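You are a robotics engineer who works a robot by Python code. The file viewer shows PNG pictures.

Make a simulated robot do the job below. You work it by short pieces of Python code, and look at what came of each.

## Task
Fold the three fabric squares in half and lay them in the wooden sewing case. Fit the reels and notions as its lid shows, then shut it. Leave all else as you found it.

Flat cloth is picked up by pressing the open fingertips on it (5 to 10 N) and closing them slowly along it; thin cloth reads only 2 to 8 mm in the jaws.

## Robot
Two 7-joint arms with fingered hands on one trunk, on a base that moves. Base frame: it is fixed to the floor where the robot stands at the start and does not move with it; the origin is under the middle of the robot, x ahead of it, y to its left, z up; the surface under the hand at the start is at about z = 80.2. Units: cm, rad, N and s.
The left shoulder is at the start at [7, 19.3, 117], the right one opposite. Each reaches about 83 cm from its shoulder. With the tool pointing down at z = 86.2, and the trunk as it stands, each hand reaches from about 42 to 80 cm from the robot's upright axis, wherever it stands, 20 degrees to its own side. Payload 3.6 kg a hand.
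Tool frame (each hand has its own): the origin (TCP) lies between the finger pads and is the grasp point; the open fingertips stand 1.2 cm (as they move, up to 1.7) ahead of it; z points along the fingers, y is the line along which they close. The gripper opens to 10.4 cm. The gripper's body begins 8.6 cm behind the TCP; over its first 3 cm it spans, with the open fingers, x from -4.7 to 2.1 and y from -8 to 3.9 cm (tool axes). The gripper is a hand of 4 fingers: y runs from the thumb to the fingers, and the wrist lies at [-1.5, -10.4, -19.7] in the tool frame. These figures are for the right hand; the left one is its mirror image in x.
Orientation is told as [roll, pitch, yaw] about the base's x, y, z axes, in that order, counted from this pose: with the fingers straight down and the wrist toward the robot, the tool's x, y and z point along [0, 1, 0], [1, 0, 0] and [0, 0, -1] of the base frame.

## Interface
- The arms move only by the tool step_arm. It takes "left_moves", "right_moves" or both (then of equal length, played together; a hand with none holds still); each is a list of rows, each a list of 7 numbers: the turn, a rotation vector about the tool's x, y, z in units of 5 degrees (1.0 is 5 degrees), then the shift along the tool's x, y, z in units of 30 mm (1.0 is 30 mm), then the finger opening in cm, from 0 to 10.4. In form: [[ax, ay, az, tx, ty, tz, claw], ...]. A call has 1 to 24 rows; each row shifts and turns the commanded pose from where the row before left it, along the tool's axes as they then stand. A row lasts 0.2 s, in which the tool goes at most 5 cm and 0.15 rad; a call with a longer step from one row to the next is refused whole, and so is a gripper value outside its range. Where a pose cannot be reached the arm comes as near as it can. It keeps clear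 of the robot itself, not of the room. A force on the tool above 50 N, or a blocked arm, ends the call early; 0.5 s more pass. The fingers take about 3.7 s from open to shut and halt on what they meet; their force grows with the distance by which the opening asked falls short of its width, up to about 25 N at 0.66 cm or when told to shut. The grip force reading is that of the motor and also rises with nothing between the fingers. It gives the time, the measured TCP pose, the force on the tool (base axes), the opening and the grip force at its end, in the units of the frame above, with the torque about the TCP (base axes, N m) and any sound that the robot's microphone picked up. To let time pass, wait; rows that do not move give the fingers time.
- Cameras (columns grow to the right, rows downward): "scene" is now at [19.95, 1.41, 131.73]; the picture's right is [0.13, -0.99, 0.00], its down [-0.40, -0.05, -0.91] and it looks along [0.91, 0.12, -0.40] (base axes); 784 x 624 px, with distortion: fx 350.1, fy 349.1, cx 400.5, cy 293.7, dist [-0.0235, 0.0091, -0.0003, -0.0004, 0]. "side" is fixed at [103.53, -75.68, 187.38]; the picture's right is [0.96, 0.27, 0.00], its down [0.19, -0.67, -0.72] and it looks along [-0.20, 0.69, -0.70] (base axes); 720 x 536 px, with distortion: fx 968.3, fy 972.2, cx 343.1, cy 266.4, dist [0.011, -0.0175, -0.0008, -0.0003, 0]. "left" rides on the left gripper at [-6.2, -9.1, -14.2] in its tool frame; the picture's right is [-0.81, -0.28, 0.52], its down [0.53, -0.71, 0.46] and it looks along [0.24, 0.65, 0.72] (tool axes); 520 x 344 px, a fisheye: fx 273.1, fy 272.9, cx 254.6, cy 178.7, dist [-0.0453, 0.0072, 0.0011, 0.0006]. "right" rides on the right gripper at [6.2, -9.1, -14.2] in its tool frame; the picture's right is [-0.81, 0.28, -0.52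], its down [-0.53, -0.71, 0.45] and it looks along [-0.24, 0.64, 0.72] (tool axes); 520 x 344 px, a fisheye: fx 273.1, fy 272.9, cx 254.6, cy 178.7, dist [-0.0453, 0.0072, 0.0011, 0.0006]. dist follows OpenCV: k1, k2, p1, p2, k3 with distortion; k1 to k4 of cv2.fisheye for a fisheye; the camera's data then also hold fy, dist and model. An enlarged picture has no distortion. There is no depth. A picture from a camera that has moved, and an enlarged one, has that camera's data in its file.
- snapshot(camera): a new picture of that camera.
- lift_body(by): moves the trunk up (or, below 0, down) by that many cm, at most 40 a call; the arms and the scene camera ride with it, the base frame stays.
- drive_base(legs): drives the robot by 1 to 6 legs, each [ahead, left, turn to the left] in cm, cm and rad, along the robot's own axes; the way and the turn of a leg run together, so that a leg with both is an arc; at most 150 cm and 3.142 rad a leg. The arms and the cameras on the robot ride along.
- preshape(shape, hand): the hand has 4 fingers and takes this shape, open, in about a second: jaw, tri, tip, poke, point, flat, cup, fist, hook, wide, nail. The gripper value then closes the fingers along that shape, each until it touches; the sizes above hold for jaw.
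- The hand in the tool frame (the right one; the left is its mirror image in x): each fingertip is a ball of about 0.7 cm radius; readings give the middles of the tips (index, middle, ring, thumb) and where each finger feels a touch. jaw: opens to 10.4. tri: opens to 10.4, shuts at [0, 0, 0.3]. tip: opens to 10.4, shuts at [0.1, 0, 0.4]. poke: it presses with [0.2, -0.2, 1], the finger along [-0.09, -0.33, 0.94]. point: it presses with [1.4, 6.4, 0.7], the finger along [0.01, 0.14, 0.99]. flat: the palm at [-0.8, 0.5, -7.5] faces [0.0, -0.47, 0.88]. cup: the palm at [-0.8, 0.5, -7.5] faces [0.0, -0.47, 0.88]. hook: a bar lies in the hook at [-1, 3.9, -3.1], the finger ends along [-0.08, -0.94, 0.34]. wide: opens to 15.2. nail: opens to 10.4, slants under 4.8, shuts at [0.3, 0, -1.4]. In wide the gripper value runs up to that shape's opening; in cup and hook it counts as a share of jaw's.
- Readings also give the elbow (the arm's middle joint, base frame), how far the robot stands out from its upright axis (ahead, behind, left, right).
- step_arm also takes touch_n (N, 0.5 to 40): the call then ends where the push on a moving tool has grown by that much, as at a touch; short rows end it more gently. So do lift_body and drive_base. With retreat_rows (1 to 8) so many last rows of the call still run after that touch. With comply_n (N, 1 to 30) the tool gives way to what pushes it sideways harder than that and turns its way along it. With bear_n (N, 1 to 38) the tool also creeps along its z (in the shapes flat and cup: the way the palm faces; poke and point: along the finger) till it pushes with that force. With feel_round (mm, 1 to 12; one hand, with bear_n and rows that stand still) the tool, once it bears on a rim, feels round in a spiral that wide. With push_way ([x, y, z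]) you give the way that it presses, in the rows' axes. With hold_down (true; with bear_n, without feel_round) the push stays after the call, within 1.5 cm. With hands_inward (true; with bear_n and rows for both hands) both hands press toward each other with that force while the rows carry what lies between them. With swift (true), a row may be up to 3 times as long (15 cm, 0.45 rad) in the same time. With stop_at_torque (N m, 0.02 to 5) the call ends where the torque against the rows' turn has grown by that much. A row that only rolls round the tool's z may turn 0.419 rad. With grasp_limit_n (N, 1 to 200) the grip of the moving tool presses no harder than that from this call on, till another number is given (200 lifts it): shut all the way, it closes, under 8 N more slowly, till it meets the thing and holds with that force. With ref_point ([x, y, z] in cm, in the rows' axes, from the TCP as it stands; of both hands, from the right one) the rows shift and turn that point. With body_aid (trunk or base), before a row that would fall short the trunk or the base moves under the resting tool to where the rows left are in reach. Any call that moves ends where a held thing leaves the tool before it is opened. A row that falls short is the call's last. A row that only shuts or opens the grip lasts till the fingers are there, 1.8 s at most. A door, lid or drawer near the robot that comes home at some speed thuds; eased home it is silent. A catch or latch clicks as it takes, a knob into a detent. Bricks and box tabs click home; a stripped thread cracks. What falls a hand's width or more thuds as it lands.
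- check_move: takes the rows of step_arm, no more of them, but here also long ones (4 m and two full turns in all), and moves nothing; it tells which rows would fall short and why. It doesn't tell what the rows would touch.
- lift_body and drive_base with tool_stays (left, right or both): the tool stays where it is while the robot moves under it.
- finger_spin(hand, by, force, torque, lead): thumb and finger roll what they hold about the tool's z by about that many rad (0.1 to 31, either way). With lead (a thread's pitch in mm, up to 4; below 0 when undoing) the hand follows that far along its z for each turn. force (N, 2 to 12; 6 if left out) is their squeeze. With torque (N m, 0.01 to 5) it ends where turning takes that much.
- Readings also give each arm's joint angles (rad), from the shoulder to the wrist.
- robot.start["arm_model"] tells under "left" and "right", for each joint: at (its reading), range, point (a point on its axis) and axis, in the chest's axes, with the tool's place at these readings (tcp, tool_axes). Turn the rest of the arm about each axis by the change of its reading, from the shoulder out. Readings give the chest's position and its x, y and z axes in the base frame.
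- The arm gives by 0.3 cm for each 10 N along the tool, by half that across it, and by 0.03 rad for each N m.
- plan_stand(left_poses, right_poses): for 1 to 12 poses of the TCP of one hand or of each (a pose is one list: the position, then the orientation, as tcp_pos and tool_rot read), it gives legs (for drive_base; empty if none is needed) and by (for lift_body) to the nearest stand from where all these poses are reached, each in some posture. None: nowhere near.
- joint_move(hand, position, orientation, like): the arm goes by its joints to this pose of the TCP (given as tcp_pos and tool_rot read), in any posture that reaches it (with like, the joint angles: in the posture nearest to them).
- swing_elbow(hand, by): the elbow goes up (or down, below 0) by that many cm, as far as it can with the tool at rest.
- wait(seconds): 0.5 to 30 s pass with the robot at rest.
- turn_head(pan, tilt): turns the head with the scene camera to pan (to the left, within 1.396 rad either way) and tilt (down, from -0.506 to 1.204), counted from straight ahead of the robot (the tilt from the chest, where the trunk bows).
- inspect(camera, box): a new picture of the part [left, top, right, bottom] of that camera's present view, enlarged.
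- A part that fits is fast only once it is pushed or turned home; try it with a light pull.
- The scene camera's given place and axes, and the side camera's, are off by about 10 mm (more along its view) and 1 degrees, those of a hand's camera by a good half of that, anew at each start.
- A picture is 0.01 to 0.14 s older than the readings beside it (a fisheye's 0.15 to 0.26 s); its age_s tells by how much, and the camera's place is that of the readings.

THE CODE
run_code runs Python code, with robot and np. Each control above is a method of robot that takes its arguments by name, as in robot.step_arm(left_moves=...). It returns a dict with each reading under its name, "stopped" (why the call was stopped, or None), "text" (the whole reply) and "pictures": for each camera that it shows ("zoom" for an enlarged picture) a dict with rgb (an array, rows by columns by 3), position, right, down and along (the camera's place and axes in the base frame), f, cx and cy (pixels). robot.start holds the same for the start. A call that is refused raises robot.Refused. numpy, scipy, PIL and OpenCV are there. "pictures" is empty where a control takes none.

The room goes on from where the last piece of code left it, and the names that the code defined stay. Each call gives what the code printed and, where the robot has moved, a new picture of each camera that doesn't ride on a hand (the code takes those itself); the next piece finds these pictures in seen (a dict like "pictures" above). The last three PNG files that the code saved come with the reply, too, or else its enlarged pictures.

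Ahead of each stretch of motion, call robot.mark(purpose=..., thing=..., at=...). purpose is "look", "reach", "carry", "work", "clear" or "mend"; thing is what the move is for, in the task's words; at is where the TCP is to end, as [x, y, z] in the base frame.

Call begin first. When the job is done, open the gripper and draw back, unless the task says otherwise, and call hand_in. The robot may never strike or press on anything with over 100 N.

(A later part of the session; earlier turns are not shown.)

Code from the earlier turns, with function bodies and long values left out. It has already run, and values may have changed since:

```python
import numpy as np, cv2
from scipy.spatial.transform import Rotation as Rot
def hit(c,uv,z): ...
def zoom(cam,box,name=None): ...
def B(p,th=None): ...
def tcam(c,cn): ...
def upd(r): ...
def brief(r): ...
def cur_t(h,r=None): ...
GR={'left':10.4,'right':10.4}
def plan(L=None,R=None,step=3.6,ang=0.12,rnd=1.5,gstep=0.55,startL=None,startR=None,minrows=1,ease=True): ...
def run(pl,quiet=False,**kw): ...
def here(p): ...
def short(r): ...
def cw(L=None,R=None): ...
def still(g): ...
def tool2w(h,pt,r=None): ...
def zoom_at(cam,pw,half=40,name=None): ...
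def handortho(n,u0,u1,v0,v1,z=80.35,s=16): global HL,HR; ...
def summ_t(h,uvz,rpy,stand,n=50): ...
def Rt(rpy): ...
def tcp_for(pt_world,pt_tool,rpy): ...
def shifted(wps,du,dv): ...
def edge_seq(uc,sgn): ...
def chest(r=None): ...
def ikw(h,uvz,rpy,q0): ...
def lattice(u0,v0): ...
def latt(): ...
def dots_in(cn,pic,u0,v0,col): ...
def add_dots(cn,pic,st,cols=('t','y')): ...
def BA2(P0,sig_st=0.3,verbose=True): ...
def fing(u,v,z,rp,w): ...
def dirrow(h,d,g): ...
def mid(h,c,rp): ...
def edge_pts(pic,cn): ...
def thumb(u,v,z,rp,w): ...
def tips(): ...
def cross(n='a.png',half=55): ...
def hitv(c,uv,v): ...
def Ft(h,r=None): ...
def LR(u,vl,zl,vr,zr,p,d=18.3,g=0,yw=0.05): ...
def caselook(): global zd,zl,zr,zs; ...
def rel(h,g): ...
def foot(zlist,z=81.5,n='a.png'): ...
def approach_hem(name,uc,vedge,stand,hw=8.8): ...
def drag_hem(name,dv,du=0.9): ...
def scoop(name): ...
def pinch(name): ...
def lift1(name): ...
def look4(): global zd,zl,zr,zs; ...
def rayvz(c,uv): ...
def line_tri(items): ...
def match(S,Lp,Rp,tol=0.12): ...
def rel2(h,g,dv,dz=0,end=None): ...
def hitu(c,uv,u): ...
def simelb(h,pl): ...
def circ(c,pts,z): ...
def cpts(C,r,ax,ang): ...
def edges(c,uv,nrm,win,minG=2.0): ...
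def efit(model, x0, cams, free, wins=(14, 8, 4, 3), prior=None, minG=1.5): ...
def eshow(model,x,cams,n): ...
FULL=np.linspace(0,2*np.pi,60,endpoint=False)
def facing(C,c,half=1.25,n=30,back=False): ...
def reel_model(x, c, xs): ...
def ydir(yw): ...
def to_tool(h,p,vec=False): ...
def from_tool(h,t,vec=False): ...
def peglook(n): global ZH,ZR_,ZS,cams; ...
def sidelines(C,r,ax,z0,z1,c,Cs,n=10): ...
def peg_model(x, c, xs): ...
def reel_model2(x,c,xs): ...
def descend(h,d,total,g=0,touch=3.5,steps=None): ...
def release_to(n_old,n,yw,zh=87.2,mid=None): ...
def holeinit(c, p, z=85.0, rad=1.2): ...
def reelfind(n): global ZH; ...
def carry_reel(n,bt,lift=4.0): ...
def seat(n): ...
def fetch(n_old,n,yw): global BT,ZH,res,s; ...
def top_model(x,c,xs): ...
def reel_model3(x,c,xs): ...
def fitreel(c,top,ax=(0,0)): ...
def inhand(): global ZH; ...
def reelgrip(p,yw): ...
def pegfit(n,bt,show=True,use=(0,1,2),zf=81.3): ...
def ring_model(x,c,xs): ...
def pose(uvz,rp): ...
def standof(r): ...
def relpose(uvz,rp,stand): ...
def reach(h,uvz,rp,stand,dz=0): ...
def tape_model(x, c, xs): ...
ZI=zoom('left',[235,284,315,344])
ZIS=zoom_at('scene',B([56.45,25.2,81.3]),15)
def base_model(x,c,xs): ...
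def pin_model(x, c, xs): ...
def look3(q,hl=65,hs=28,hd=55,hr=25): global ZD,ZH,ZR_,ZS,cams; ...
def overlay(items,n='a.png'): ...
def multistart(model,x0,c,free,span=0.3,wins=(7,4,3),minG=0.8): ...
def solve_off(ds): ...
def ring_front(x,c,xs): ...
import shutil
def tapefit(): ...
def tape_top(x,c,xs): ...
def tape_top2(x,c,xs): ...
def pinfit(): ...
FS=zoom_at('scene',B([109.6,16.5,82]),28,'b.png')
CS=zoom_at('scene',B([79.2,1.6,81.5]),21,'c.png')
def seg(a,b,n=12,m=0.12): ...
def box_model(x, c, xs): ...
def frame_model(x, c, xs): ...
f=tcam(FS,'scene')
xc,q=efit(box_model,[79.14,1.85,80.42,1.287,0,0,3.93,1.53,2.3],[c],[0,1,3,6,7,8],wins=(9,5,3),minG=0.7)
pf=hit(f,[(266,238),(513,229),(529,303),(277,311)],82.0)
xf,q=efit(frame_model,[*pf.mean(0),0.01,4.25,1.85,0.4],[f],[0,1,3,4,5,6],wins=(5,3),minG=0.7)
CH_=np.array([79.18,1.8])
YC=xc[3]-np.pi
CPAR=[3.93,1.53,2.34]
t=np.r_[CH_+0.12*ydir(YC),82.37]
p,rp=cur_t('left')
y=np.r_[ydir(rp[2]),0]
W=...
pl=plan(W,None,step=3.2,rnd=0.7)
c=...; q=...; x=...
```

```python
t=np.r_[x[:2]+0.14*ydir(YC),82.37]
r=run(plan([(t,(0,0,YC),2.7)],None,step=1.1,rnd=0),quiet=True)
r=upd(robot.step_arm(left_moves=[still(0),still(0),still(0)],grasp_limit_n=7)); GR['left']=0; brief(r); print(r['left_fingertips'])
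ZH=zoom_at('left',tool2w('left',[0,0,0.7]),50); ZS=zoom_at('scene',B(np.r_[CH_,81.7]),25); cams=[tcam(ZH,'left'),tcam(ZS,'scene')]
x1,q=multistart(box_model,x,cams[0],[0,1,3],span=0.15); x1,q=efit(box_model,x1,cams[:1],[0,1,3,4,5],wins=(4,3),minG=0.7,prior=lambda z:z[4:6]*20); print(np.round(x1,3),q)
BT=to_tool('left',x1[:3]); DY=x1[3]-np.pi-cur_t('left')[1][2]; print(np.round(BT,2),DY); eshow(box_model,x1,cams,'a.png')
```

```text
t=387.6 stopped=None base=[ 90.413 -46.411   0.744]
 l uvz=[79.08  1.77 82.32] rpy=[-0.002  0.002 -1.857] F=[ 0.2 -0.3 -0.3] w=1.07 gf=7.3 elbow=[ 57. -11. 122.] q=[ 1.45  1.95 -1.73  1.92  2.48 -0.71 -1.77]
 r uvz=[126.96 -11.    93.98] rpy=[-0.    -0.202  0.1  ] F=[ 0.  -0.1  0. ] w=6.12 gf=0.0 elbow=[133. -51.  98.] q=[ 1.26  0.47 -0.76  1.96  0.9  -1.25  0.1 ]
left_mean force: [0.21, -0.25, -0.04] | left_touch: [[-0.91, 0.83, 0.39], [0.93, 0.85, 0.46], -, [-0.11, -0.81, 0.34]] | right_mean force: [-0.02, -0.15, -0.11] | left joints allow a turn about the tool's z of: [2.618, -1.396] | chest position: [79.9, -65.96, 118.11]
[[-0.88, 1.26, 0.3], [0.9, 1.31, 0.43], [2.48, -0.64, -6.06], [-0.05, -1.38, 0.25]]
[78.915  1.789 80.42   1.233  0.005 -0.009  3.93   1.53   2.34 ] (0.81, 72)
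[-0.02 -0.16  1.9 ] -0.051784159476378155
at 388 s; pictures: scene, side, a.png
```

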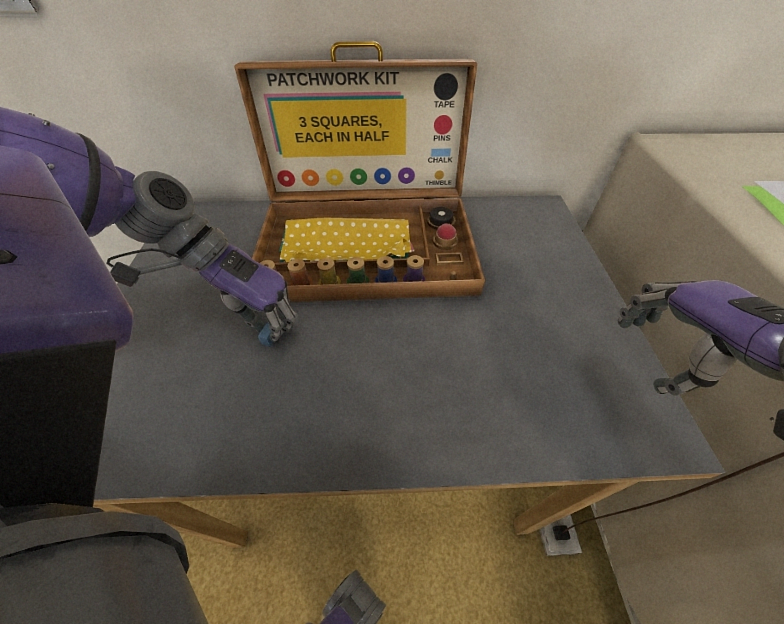

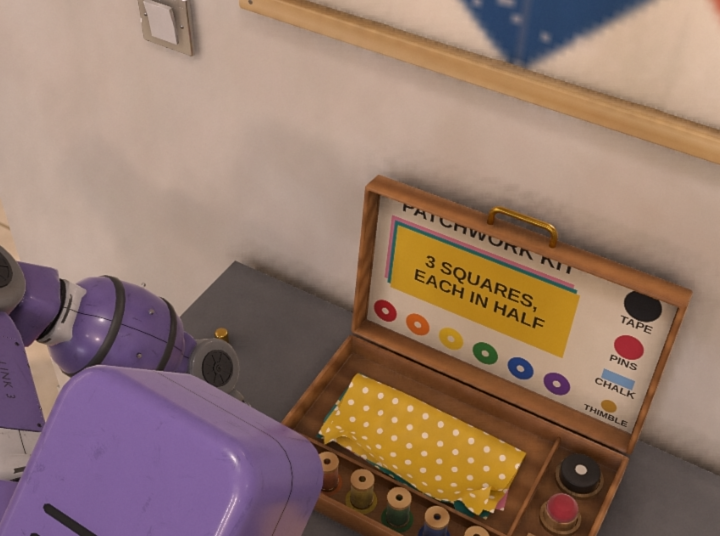

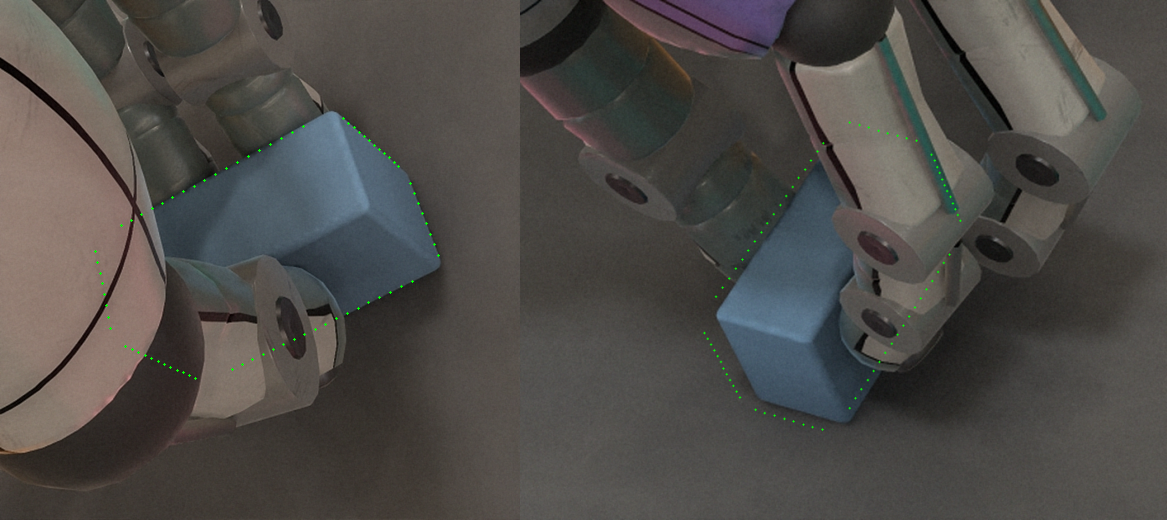

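```python
FR=np.array([109.72,17.77]); YF=0.014-DY
tgt=tcp_for(np.r_[FR,82.6],BT,(0,0,YF)); p,rp=cur_t('left')
robot.mark(purpose='carry',thing='chalk',at=list(B(tgt-[0,0,1.25])))
W=[(p+[0,0,3.0],None,0),((82,3,88.5),(0,0,-1.68),0),((98,8,90),(0,0,-0.7),0),(tgt+[-1.0,-1.0,4.3],(0,0,YF),0),(tgt+[0,0,2.2],(0,0,YF),0),(tgt,(0,0,YF),0)]
pl=plan(W,None,step=3.2,rnd=0.6); pl[0]['left']+=[still(0)]*2; print(len(pl[0]['left']))
c=robot.check_move(left_moves=pl[0]['left'][:24]); short(c)
def chalkfit(use=(0,1,3)):
    Cb=from_tool('left',BT); yw=cur_t('left')[1][2]+DY; ds=[]; it=[]
    for i in use:
        c=cams[i]; o=np.array([[0,0],[-0.05,0.05],[-0.15,0.03],[-0.18,0.3]][i])
        x,q=multistart(box_model,[*(Cb+np.r_[o,0]),yw,0,0,*CPAR],c,[0,1,3],span=0.12,wins=(6,4,3))
        xr,q2=multistart(frame_model,[*(FR+o),82.0,0.014,*xf[4:]],c,[0,1,3],span=0.1,wins=(6,4,3))
        bot=x[:3]; d=bot-c['position']; sl=d[:2]/d[2]
        print(i,'chalk',np.round(bot,2),'yaw',round(x[3],3),q,'frame',np.round(xr[:2],2),round(xr[3],3),q2,'delta',np.round(bot[:2]-xr[:2],2),'slope',np.round(sl,2))
        ds.append((bot[:2]-xr[:2],sl,[1,1,1,0.5][i])); it.append((c,box_model(x,c,x)+frame_model(xr,c,xr)))
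    overlay(it); return solve_off(ds)
if 'short' not in c['text']:
    r=run(pl); look3(np.r_[FR,83]); shutil.copy('a.png','b.png'); s=chalkfit()
```

```text
23
    every row is in reach
t=392.7 stopped=None base=[ 90.413 -46.411   0.744]
 l uvz=[109.72  17.83  84.53] rpy=[-0.002 -0.002  0.066] F=[ 0.1 -0.2 -0.4] w=1.01 gf=7.3 elbow=[ 81.   1. 104.] q=[ 1.36  0.87 -0.98  1.62  0.5  -1.56  1.5 ]
 r uvz=[126.96 -11.    93.98] rpy=[-0.    -0.202  0.1  ] F=[ 0.1 -0.3  0. ] w=6.12 gf=0.1 elbow=[133. -51.  98.] q=[ 1.26  0.47 -0.76  1.96  0.9  -1.25  0.1 ]
left_mean force: [0.23, -0.07, -0.65] | left_touch: [[-0.83, 0.72, 0.39], [0.95, 0.81, 0.4], -, [-0.06, -0.79, 0.31]] | right_mean force: [0.1, -0.3, -0.14] | left joints allow a turn about the tool's z of: [2.443, -1.571] | chest position: [79.89, -65.97, 118.12]
0 chalk [109.69  17.71  82.63] yaw -0.003 (0.83, 71) frame [109.79  17.72] 0.018 (0.76, 89) delta [-0.1  -0.01] slope [ 0.4 -0.5]
1 chalk [109.6   17.76  82.63] yaw 0.02 (0.82, 76) frame [109.67  17.81] 0.018 (0.78, 93) delta [-0.07 -0.05] slope [-0.25 -1.08]
3 chalk [109.41  18.25  82.63] yaw 0.009 (0.69, 74) frame [109.61  18.02] 0.018 (0.85, 86) delta [-0.2   0.23] slope [ 0.53 -1.73]
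 offset [-0.088 -0.085 -0.098] resid [-0.02 -0.03  0.01  0.07  0.03 -0.07 -0.01]
at 393 s; pictures: scene, side, b.png, a.png
```

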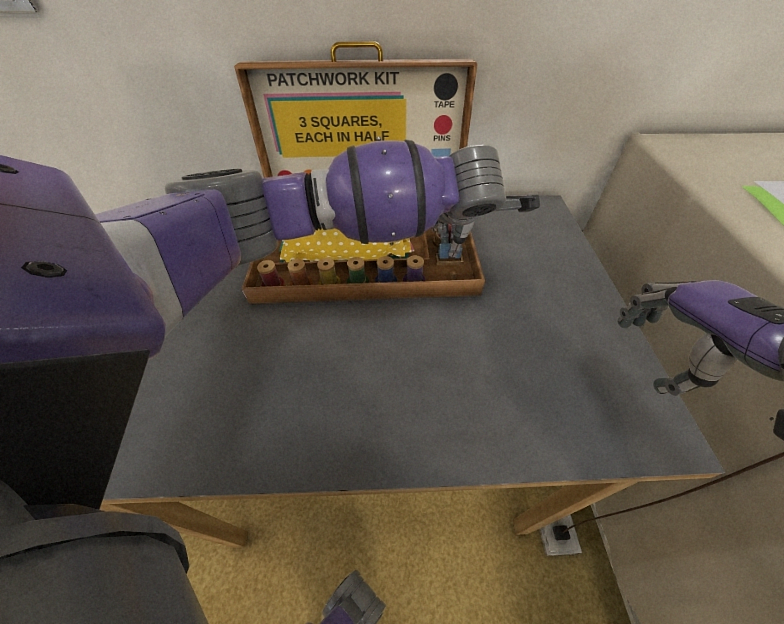

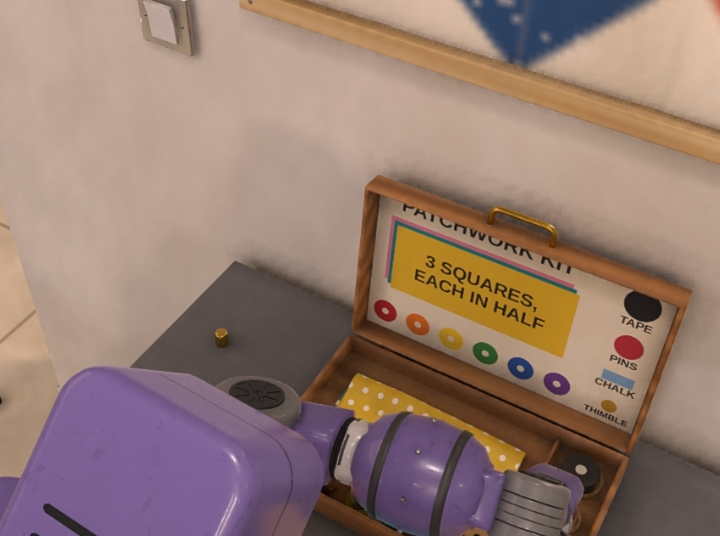

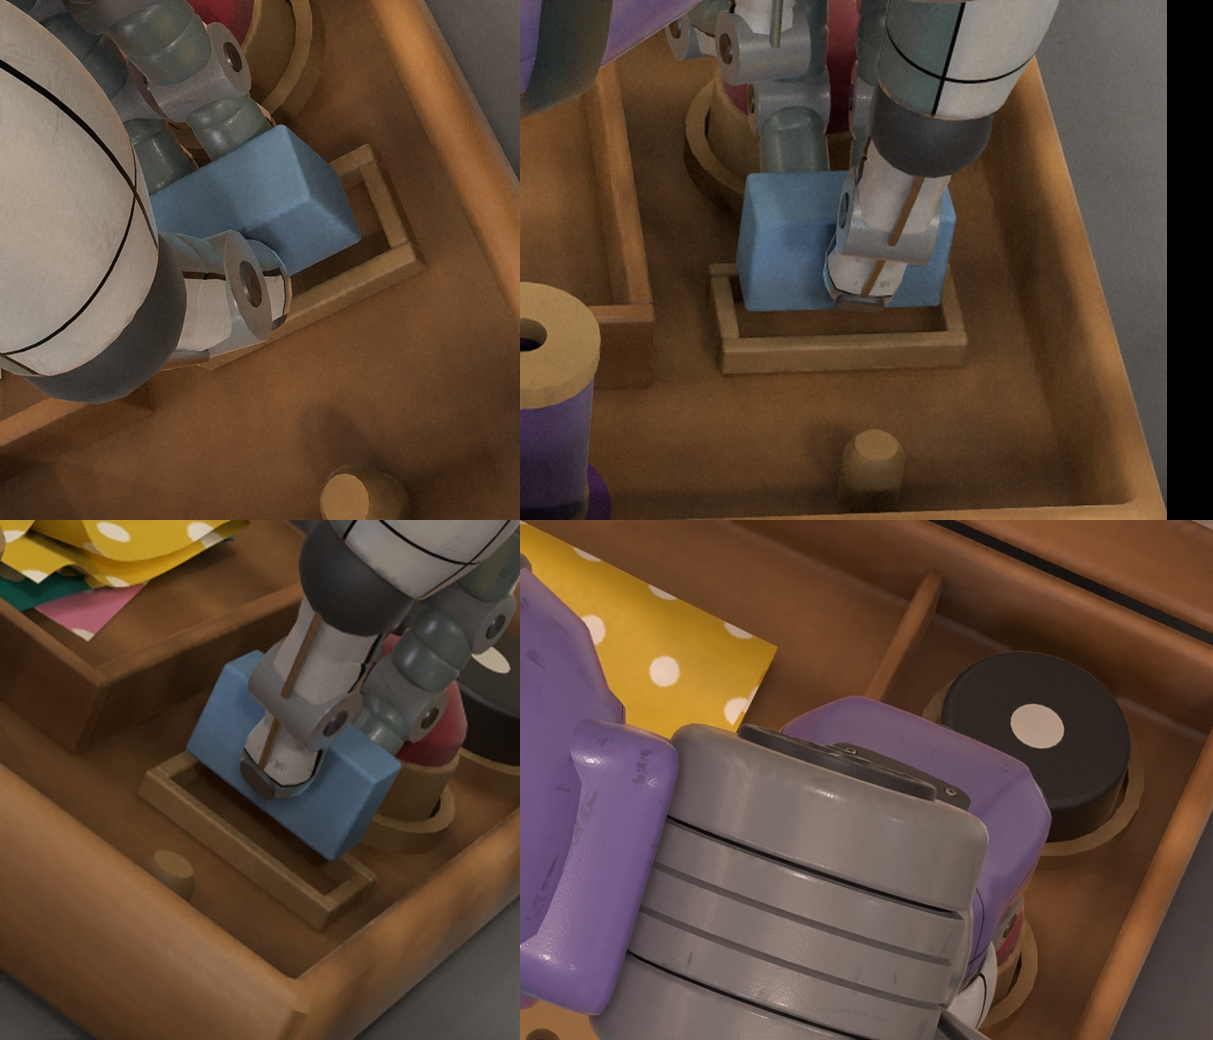

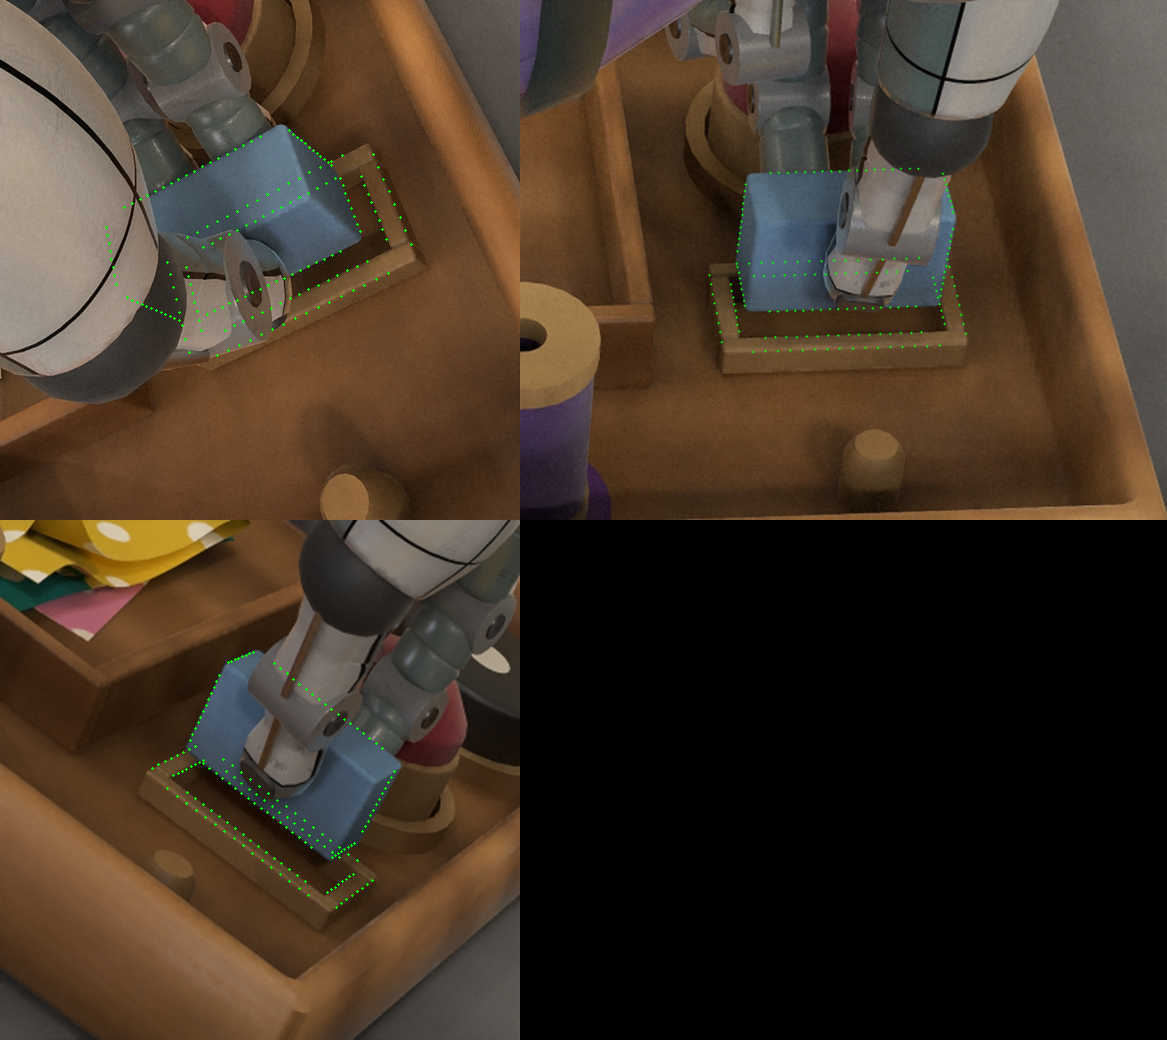

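```python
rows=[dirrow('left',d,0) for d in([0.09,0.04,-0.15],[0,0,-0.3],[0,0,-0.3],[0,0,-0.33],[0,0,-0.2])]+[still(0)]*2
r=upd(robot.step_arm(left_moves=rows,touch_n=3)); brief(r); print(np.round(from_tool('left',BT),2)); look3(np.r_[FR,83])
ZO=zoom_at('left',B([109.75,13,82.2]),35,'b.png')
```

```text
t=394.3 stopped=None base=[ 90.413 -46.411   0.744]
 l uvz=[109.77  17.83  83.35] rpy=[-0.002 -0.002  0.066] F=[ 0.3  0.2 -0.5] w=1.01 gf=7.2 elbow=[ 81.   1. 104.] q=[ 1.34  0.86 -0.99  1.6   0.48 -1.54  1.51]
 r uvz=[126.97 -11.    93.98] rpy=[-0.    -0.202  0.1  ] F=[ 0.3 -0.3  0. ] w=6.12 gf=0.1 elbow=[133. -51.  98.] q=[ 1.26  0.47 -0.76  1.96  0.9  -1.25  0.1 ]
left_mean force: [0.22, 0.04, -0.51] | left_touch: [[-0.83, 0.69, 0.38], [0.89, 0.79, 0.33], -, [-0.04, -0.74, 0.29]] | right_mean force: [0.15, -0.24, -0.18] | left joints allow a turn about the tool's z of: [2.443, -1.571] | chest position: [79.9, -65.96, 118.12]
[109.8   17.67  81.45]
at 394 s; pictures: scene, side, a.png, b.png
```

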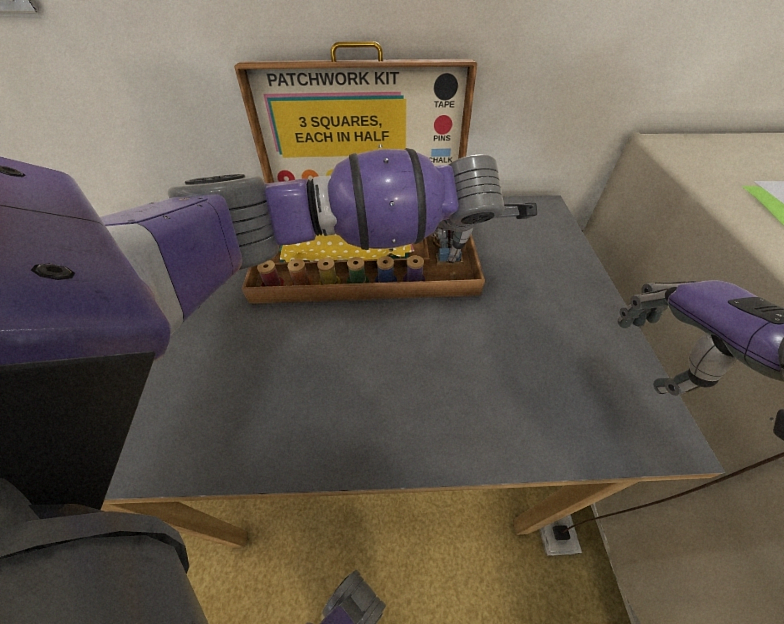

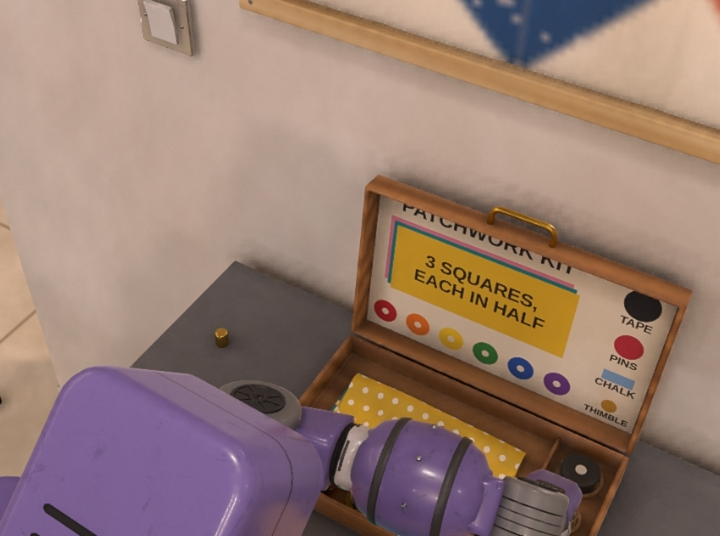

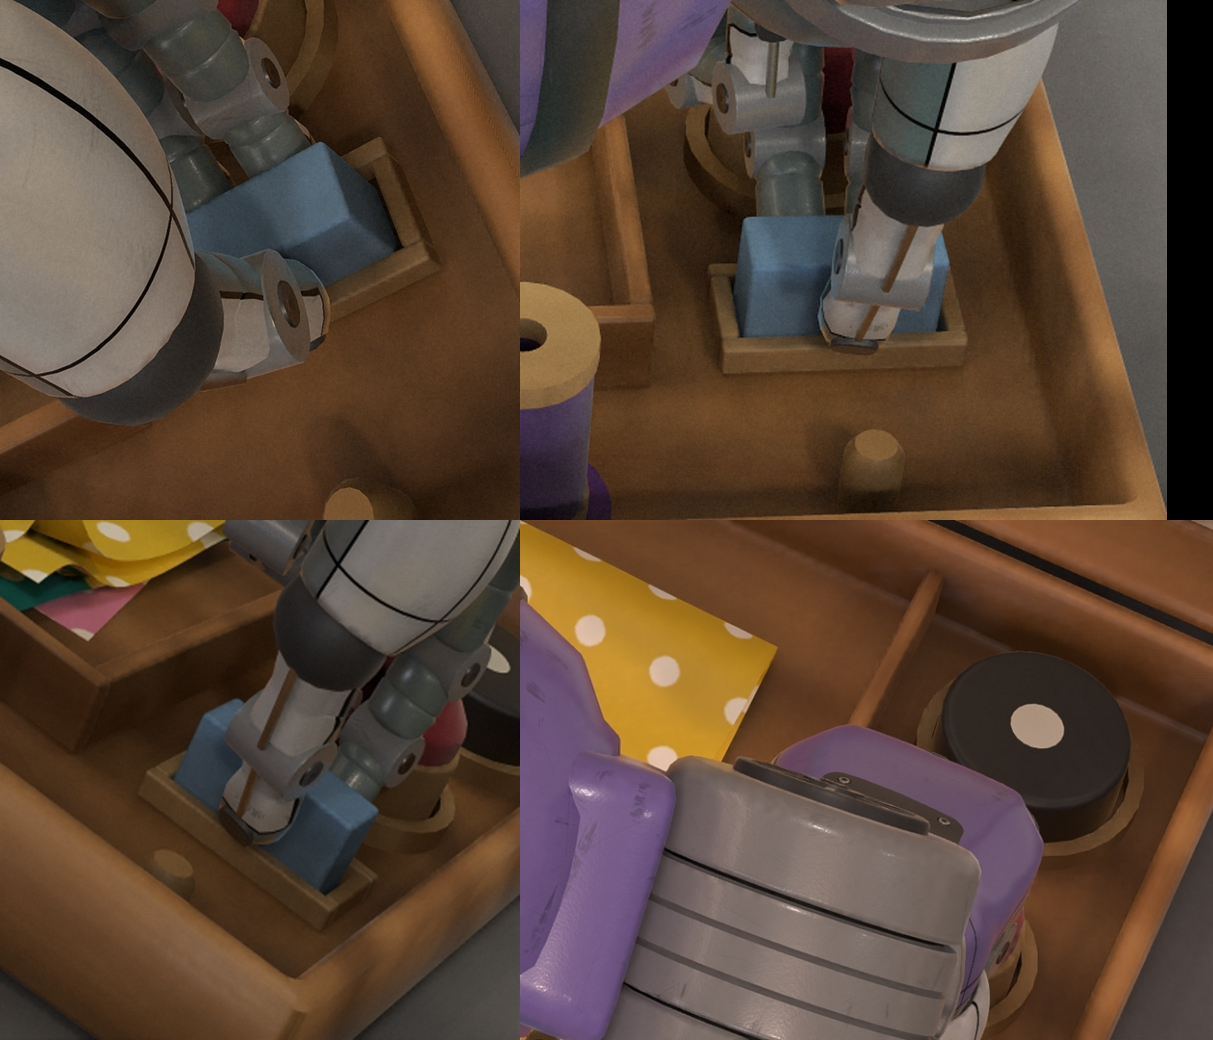

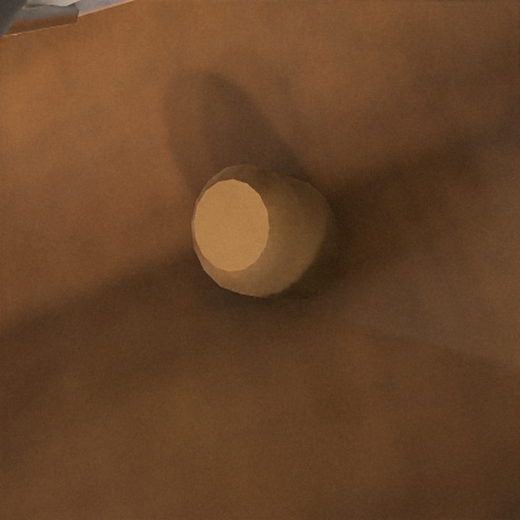

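```python
TH_=np.array([56.57,25.27]); YI=0.2
t=np.r_[TH_+0.14*ydir(YI),82.2]
p,rp=cur_t('left'); y=np.r_[ydir(rp[2]),0]
robot.mark(purpose='clear',thing='chalk',at=list(B(p+[0,0,4])))
r=upd(robot.step_arm(left_moves=[dirrow('left',-y*0.07,1.5),dirrow('left',-y*0.08,1.9),still(2.0)])); GR['left']=2.0
robot.mark(purpose='reach',thing='thimble',at=list(B(t)))
W=[(p-y*0.2+[0,0,3.0],None,2.2),((106,18.5,88.8),(0,0,0.06),2.6),((80,21,90),(0,0,0.1),3.2),(t+[2.0,-0.5,5.5],(0,0,YI),3.2),(t+[0,0,2.5],(0,0,YI),3.2)]
pl=plan(W,None,step=3.5,rnd=0.7); c=robot.check_move(left_moves=pl[0]['left'][:24]); short(c)
def thim_model(x,c,xs):
    # bottom centre, tilt(2), R, height of the band's lower edge, H, r top
    ax=np.array([x[3],x[4],1.]); ax/=np.linalg.norm(ax); Cb=x[:3]
    return [cpts(Cb,x[5],ax,facing(xs[:3],c,1.4,30)),cpts(Cb+ax*x[6],x[5],ax,facing(xs[:3],c,1.2,24)),cpts(Cb+ax*x[7],x[8],ax,facing(xs[:3],c,1.2,24,True))]+sidelines(Cb,x[5],ax,0.15,1.6,c,xs[:3],10)
for c_ in(tcam(ZIS,'scene'),tcam(ZI,'left')):
    x,q=efit(thim_model,[56.54,25.25,80.42,0,0,0.972,1.85,2.2,0.88],[c_],[0,1,5,6,7,8],wins=(12,7,4,3),minG=0.7); print(np.round(x,3),q)
    if c_['rgb'].shape[0]==630: IPAR=list(x[5:])
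if 'short' not in c['text']:
    pl[0]['left']+=[still(3.2)]*2
    r=run(pl)
    ZH=zoom_at('left',B(np.r_[TH_,81.5]),40); c=tcam(ZH,'left')
    x,q=multistart(thim_model,[*TH_,80.42,0,0,*IPAR],c,[0,1],span=0.2); print(np.round(x,3),q); eshow(thim_model,x,[c],'a.png'); z=zoom('scene',[405,195,495,300],'b.png')
```

```text
every row is in reach
[56.524 25.206 80.42   0.     0.     0.965  1.9    2.303  0.845] (0.99, 98)
[56.569 25.283 80.42   0.     0.     0.977  1.881  2.116  0.894] (0.93, 98)
t=400.3 stopped=None base=[ 90.413 -46.411   0.744]
 l uvz=[56.61 25.46 84.67] rpy=[-0.004  0.005  0.201] F=[ 0.  -0.1 -0.1] w=2.90 gf=0.0 elbow=[ 60.  -7. 123.] q=[ 0.99  1.88 -1.48  1.3   1.72 -0.2   0.69]
 r uvz=[126.98 -11.01  93.98] rpy=[-0.    -0.202  0.1  ] F=[ 0.1 -0.5 -0.2] w=6.12 gf=0.1 elbow=[133. -51.  98.] q=[ 1.26  0.47 -0.76  1.97  0.9  -1.25  0.1 ]
left_mean force: [0.08, -0.23, -0.26] | right_mean force: [0.11, -0.24, 0.05] | left joints allow a turn about the tool's z of: [0.0, 0.0] | chest position: [79.92, -65.96, 118.03]
[56.561 25.201 80.42   0.     0.     0.965  1.9    2.303  0.845] (0.86, 98)
at 400 s; pictures: scene, side, a.png, b.png
```

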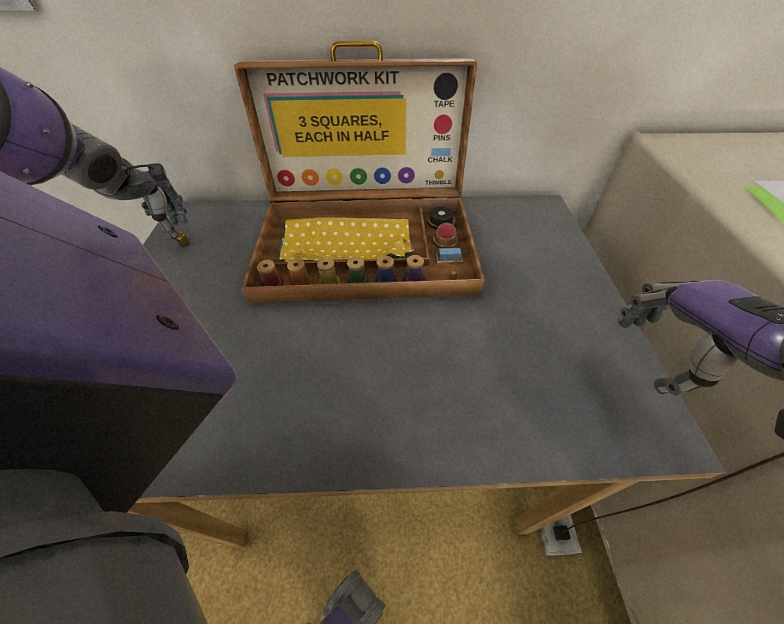

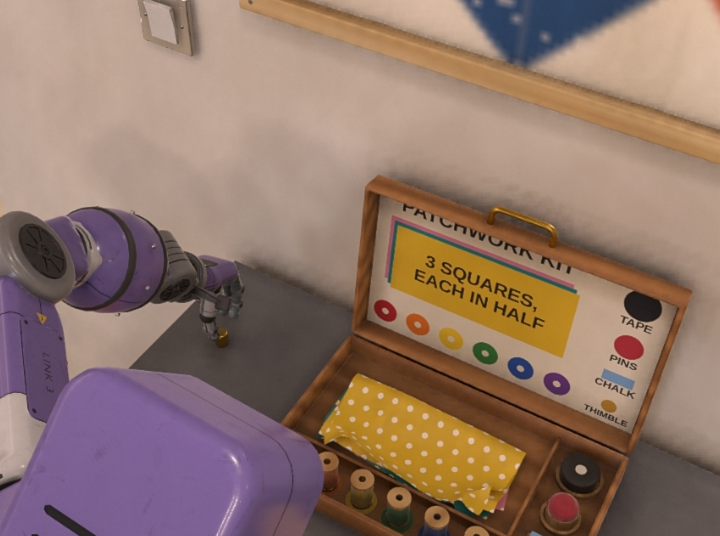

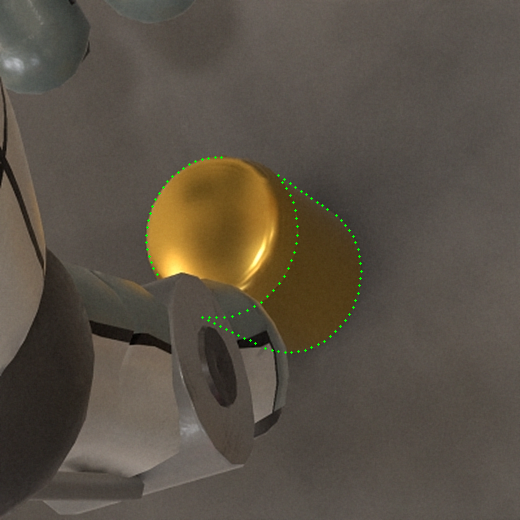

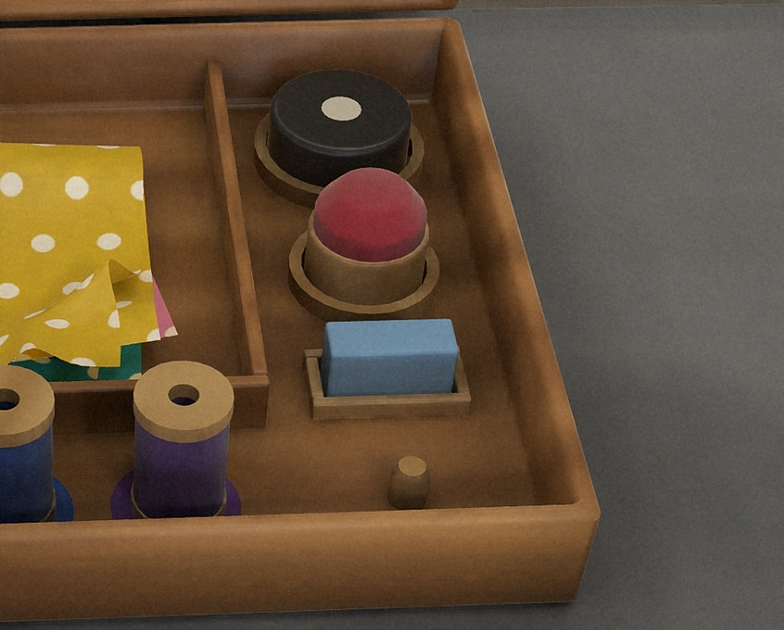

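```python
PO=np.array([109.8,13.0]); YO=-1.3
t=np.r_[x[:2]+0.16*ydir(YI),82.2]
c=cw([(t,(0,0,YI),2.8),(t+[0,0,4],(0,0,YI),0),((62,23,89),(0,0,0.1),0),((80,19,90.5),(0,0,-0.3),0),((105,14,90),(0,0,YO),0),(np.r_[PO,83],(0,0,YO),0)],None)
if 'short' not in c['text']:
    r=run(plan([(t,(0,0,YI),2.7)],None,step=1.1,rnd=0),quiet=True)
    r=upd(robot.step_arm(left_moves=[still(0),still(0),still(0)],grasp_limit_n=6)); GR['left']=0; brief(r); print(r['left_fingertips'])
    ZH=zoom_at('left',tool2w('left',[0,0,0.7]),40); ZD=zoom_at('side',B(np.r_[TH_,81.7]),40); cams=[tcam(ZH,'left'),tcam(ZD,'side')]
    x1,q=multistart(thim_model,x,cams[0],[0,1],span=0.15); x1,q=efit(thim_model,x1,cams[:1],[0,1,3,4],wins=(5,3),minG=0.7,prior=lambda z:z[3:5]*20); print(np.round(x1,3),q)
    BT=to_tool('left',x1[:3]); print(np.round(BT,2)); eshow(thim_model,x1,cams,'a.png')
```

```text
every row is in reach
t=403.3 stopped=None base=[ 90.413 -46.411   0.744]
 l uvz=[56.48 25.34 82.16] rpy=[ 0.003 -0.003  0.201] F=[ 0.1 -0.1 -0.3] w=0.90 gf=4.5 elbow=[ 60.  -6. 122.] q=[ 0.9   1.83 -1.47  1.28  1.57 -0.13  0.88]
 r uvz=[126.97 -11.    93.98] rpy=[-0.    -0.202  0.1  ] F=[ 0.2 -0.1  0.1] w=6.12 gf=0.1 elbow=[133. -51.  98.] q=[ 1.26  0.47 -0.76  1.97  0.9  -1.25  0.1 ]
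left_mean force: [0.02, -0.04, -0.17] | left_touch: [[-0.52, 0.91, 0.4], [0.49, 0.9, 0.49], -, [0.06, -0.98, 0.26]] | right_mean force: [0.16, -0.18, 0.08] | left joints allow a turn about the tool's z of: [0.0, 0.0] | chest position: [79.91, -65.96, 118.03]
[[-0.95, 1.18, 0.47], [0.85, 1.42, 0.38], [2.52, -0.59, -6.2], [0.06, -1.37, 0.36]]
[56.452 25.315 80.42   0.034  0.002  0.965  1.9    2.303  0.845] (0.75, 97)
[ 0.02 -0.03  1.74]
at 403 s; pictures: scene, side, a.png
```

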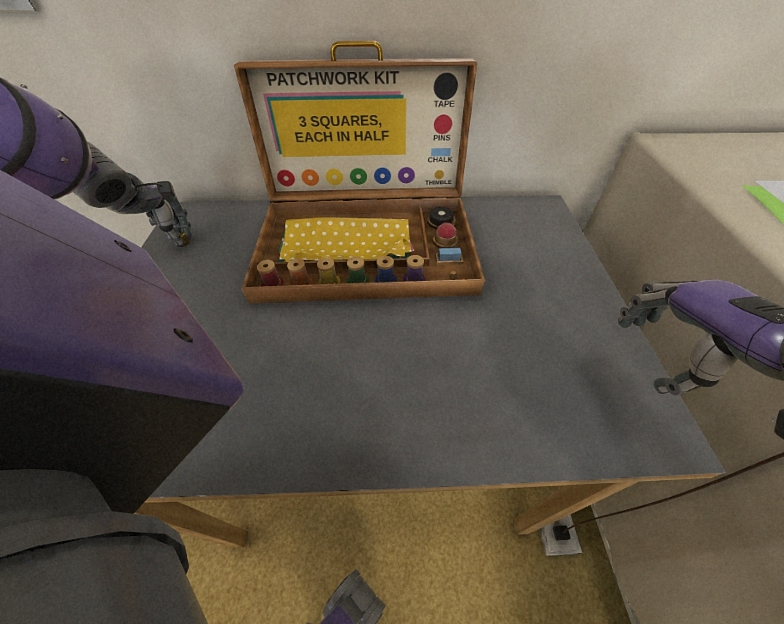

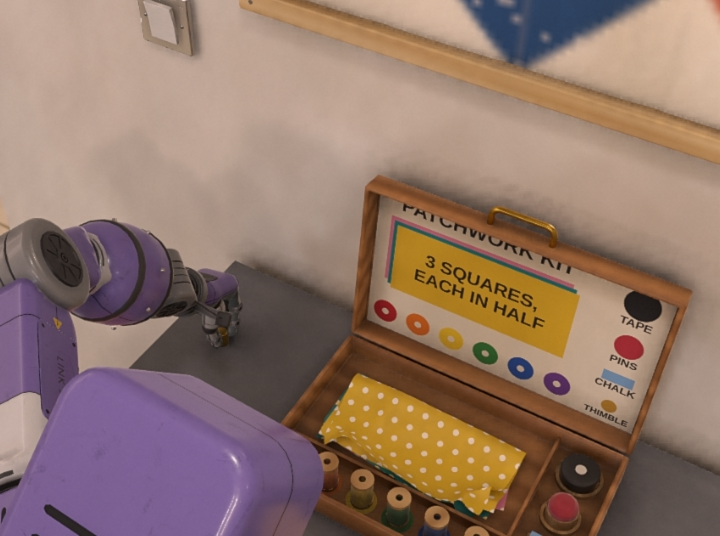

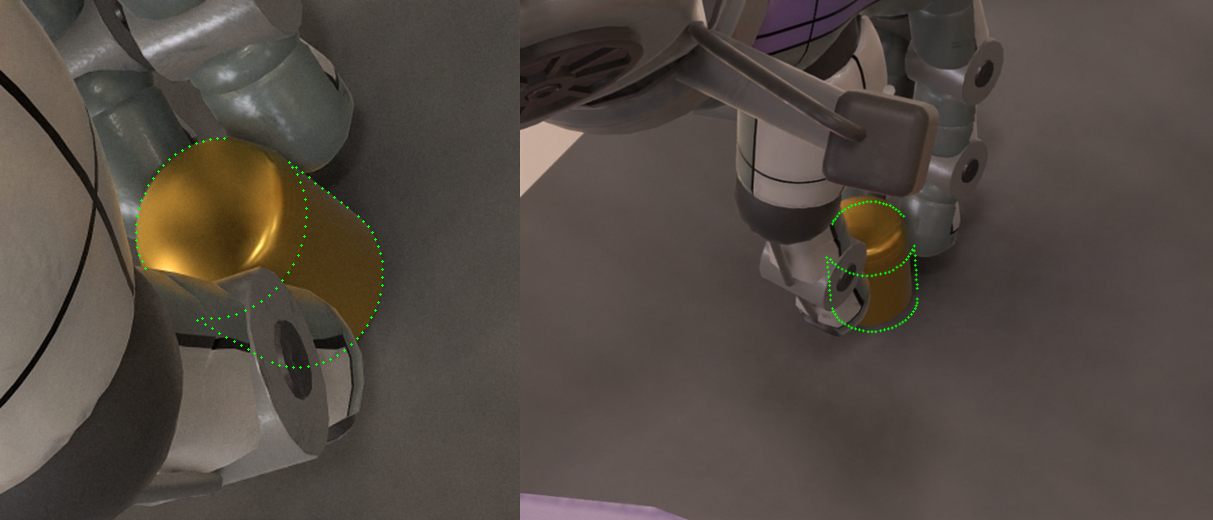

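```python
tgt=tcp_for(np.r_[PO,83.9],BT,(0,0,YO)); p,rp=cur_t('left')
robot.mark(purpose='carry',thing='thimble',at=list(B(tgt-[0,0,2.5])))
W=[(p+[0,0,3.5],None,0),((60,24,88.5),(0,0,0.13),0),((80,19,90.5),(0,0,-0.35),0),((104,14,90.3),(0,0,-1.2),0),(tgt+[-0.6,0,3.4],(0,0,YO),0),(tgt+[0,0,1.6],(0,0,YO),0),(tgt,(0,0,YO),0)]
pl=plan(W,None,step=3.4,rnd=0.6); pl[0]['left']+=[still(0)]*2; print(len(pl[0]['left']))
c=robot.check_move(left_moves=pl[0]['left'][:24]); short(c)
def post_model(x,c,xs): return [cpts(x[:3],0.415,[0,0,1],FULL[::2])]+sidelines(x[:3],0.62,[0,0,1.],-1.2,-0.6,c,xs[:3],6)
def thimfit(use=(0,1,3)):
    Cb=from_tool('left',BT); ds=[]; it=[]
    for i in use:
        c=cams[i]; o=np.array([[0,0],[0,0.05],[-0.1,0.03],[-0.15,0.3]][i])
        x,q=multistart(thim_model,[*(Cb+np.r_[o,0]),0,0,*IPAR],c,[0,1],span=0.2,wins=(6,4,3)); x,q=efit(thim_model,x,[c],[0,1,3,4],wins=(5,3),minG=0.7,prior=lambda z:z[3:5]*20)
        xr,q2=multistart(post_model,[*(PO+o),82.65],c,[0,1],span=0.15,wins=(6,4,3))
        bot=x[:3]; d=bot-c['position']; sl=d[:2]/d[2]
        print(i,'thimble',np.round(bot,2),'tilt',np.round(x[3:5],3),q,'post',np.round(xr[:2],2),q2,'delta',np.round(bot[:2]-xr[:2],2),'slope',np.round(sl,2))
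        ds.append((bot[:2]-xr[:2],sl,[1,1,1,0.7][i])); it.append((c,thim_model(x,c,x)+post_model(xr,c,xr)))
    overlay(it); return solve_off(ds)
if 'short' not in c['text']:
    r=run(pl); look3(np.r_[PO,84],45,22,45,22); shutil.copy('a.png','b.png'); s=thimfit()
```

```text
22
    every row is in reach
t=407.8 stopped=None base=[ 90.413 -46.411   0.744]
 l uvz=[109.85  12.87  85.59] rpy=[-0.002  0.    -1.304] F=[ 0.4 -0.2 -0.2] w=1.04 gf=5.4 elbow=[ 73.  -0. 106.] q=[ 1.13  1.09 -0.72  1.69  1.24 -0.95 -0.07]
 r uvz=[126.97 -11.    93.98] rpy=[-0.    -0.202  0.1  ] F=[-0.1 -0.3  0.1] w=6.12 gf=0.0 elbow=[133. -51.  98.] q=[ 1.26  0.47 -0.77  1.96  0.9  -1.25  0.1 ]
left_mean force: [0.3, 0.06, -0.47] | left_touch: [[-0.5, 0.83, 0.44], [0.55, 0.88, 0.25], -, [0.06, -0.86, 0.31]] | right_mean force: [-0.09, -0.25, 0.23] | left joints allow a turn about the tool's z of: [2.094, -3.142] | chest position: [79.89, -65.97, 118.17]
0 thimble [109.76  12.87  83.85] tilt [-0.004 -0.007] (0.6, 98) post [109.83  13.17] (0.7, 37) delta [-0.07 -0.3 ] slope [-0.42 -0.5 ]
1 thimble [109.89  13.    83.85] tilt [ 0.011 -0.05 ] (0.85, 98) post [109.78  13.11] (0.72, 40) delta [ 0.11 -0.11] slope [-0.26 -1.  ]
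3 thimble [109.72  13.4   83.85] tilt [ 0.032 -0.034] (0.68, 100) post [109.65  13.34] (0.92, 38) delta [0.07 0.07] slope [ 0.54 -1.62]
 offset [ 0.006 -0.282 -0.144] resid [ 0.14  0.09 -0.06 -0.03 -0.1  -0.08 -0.01]
at 408 s; pictures: scene, side, b.png, a.png
```

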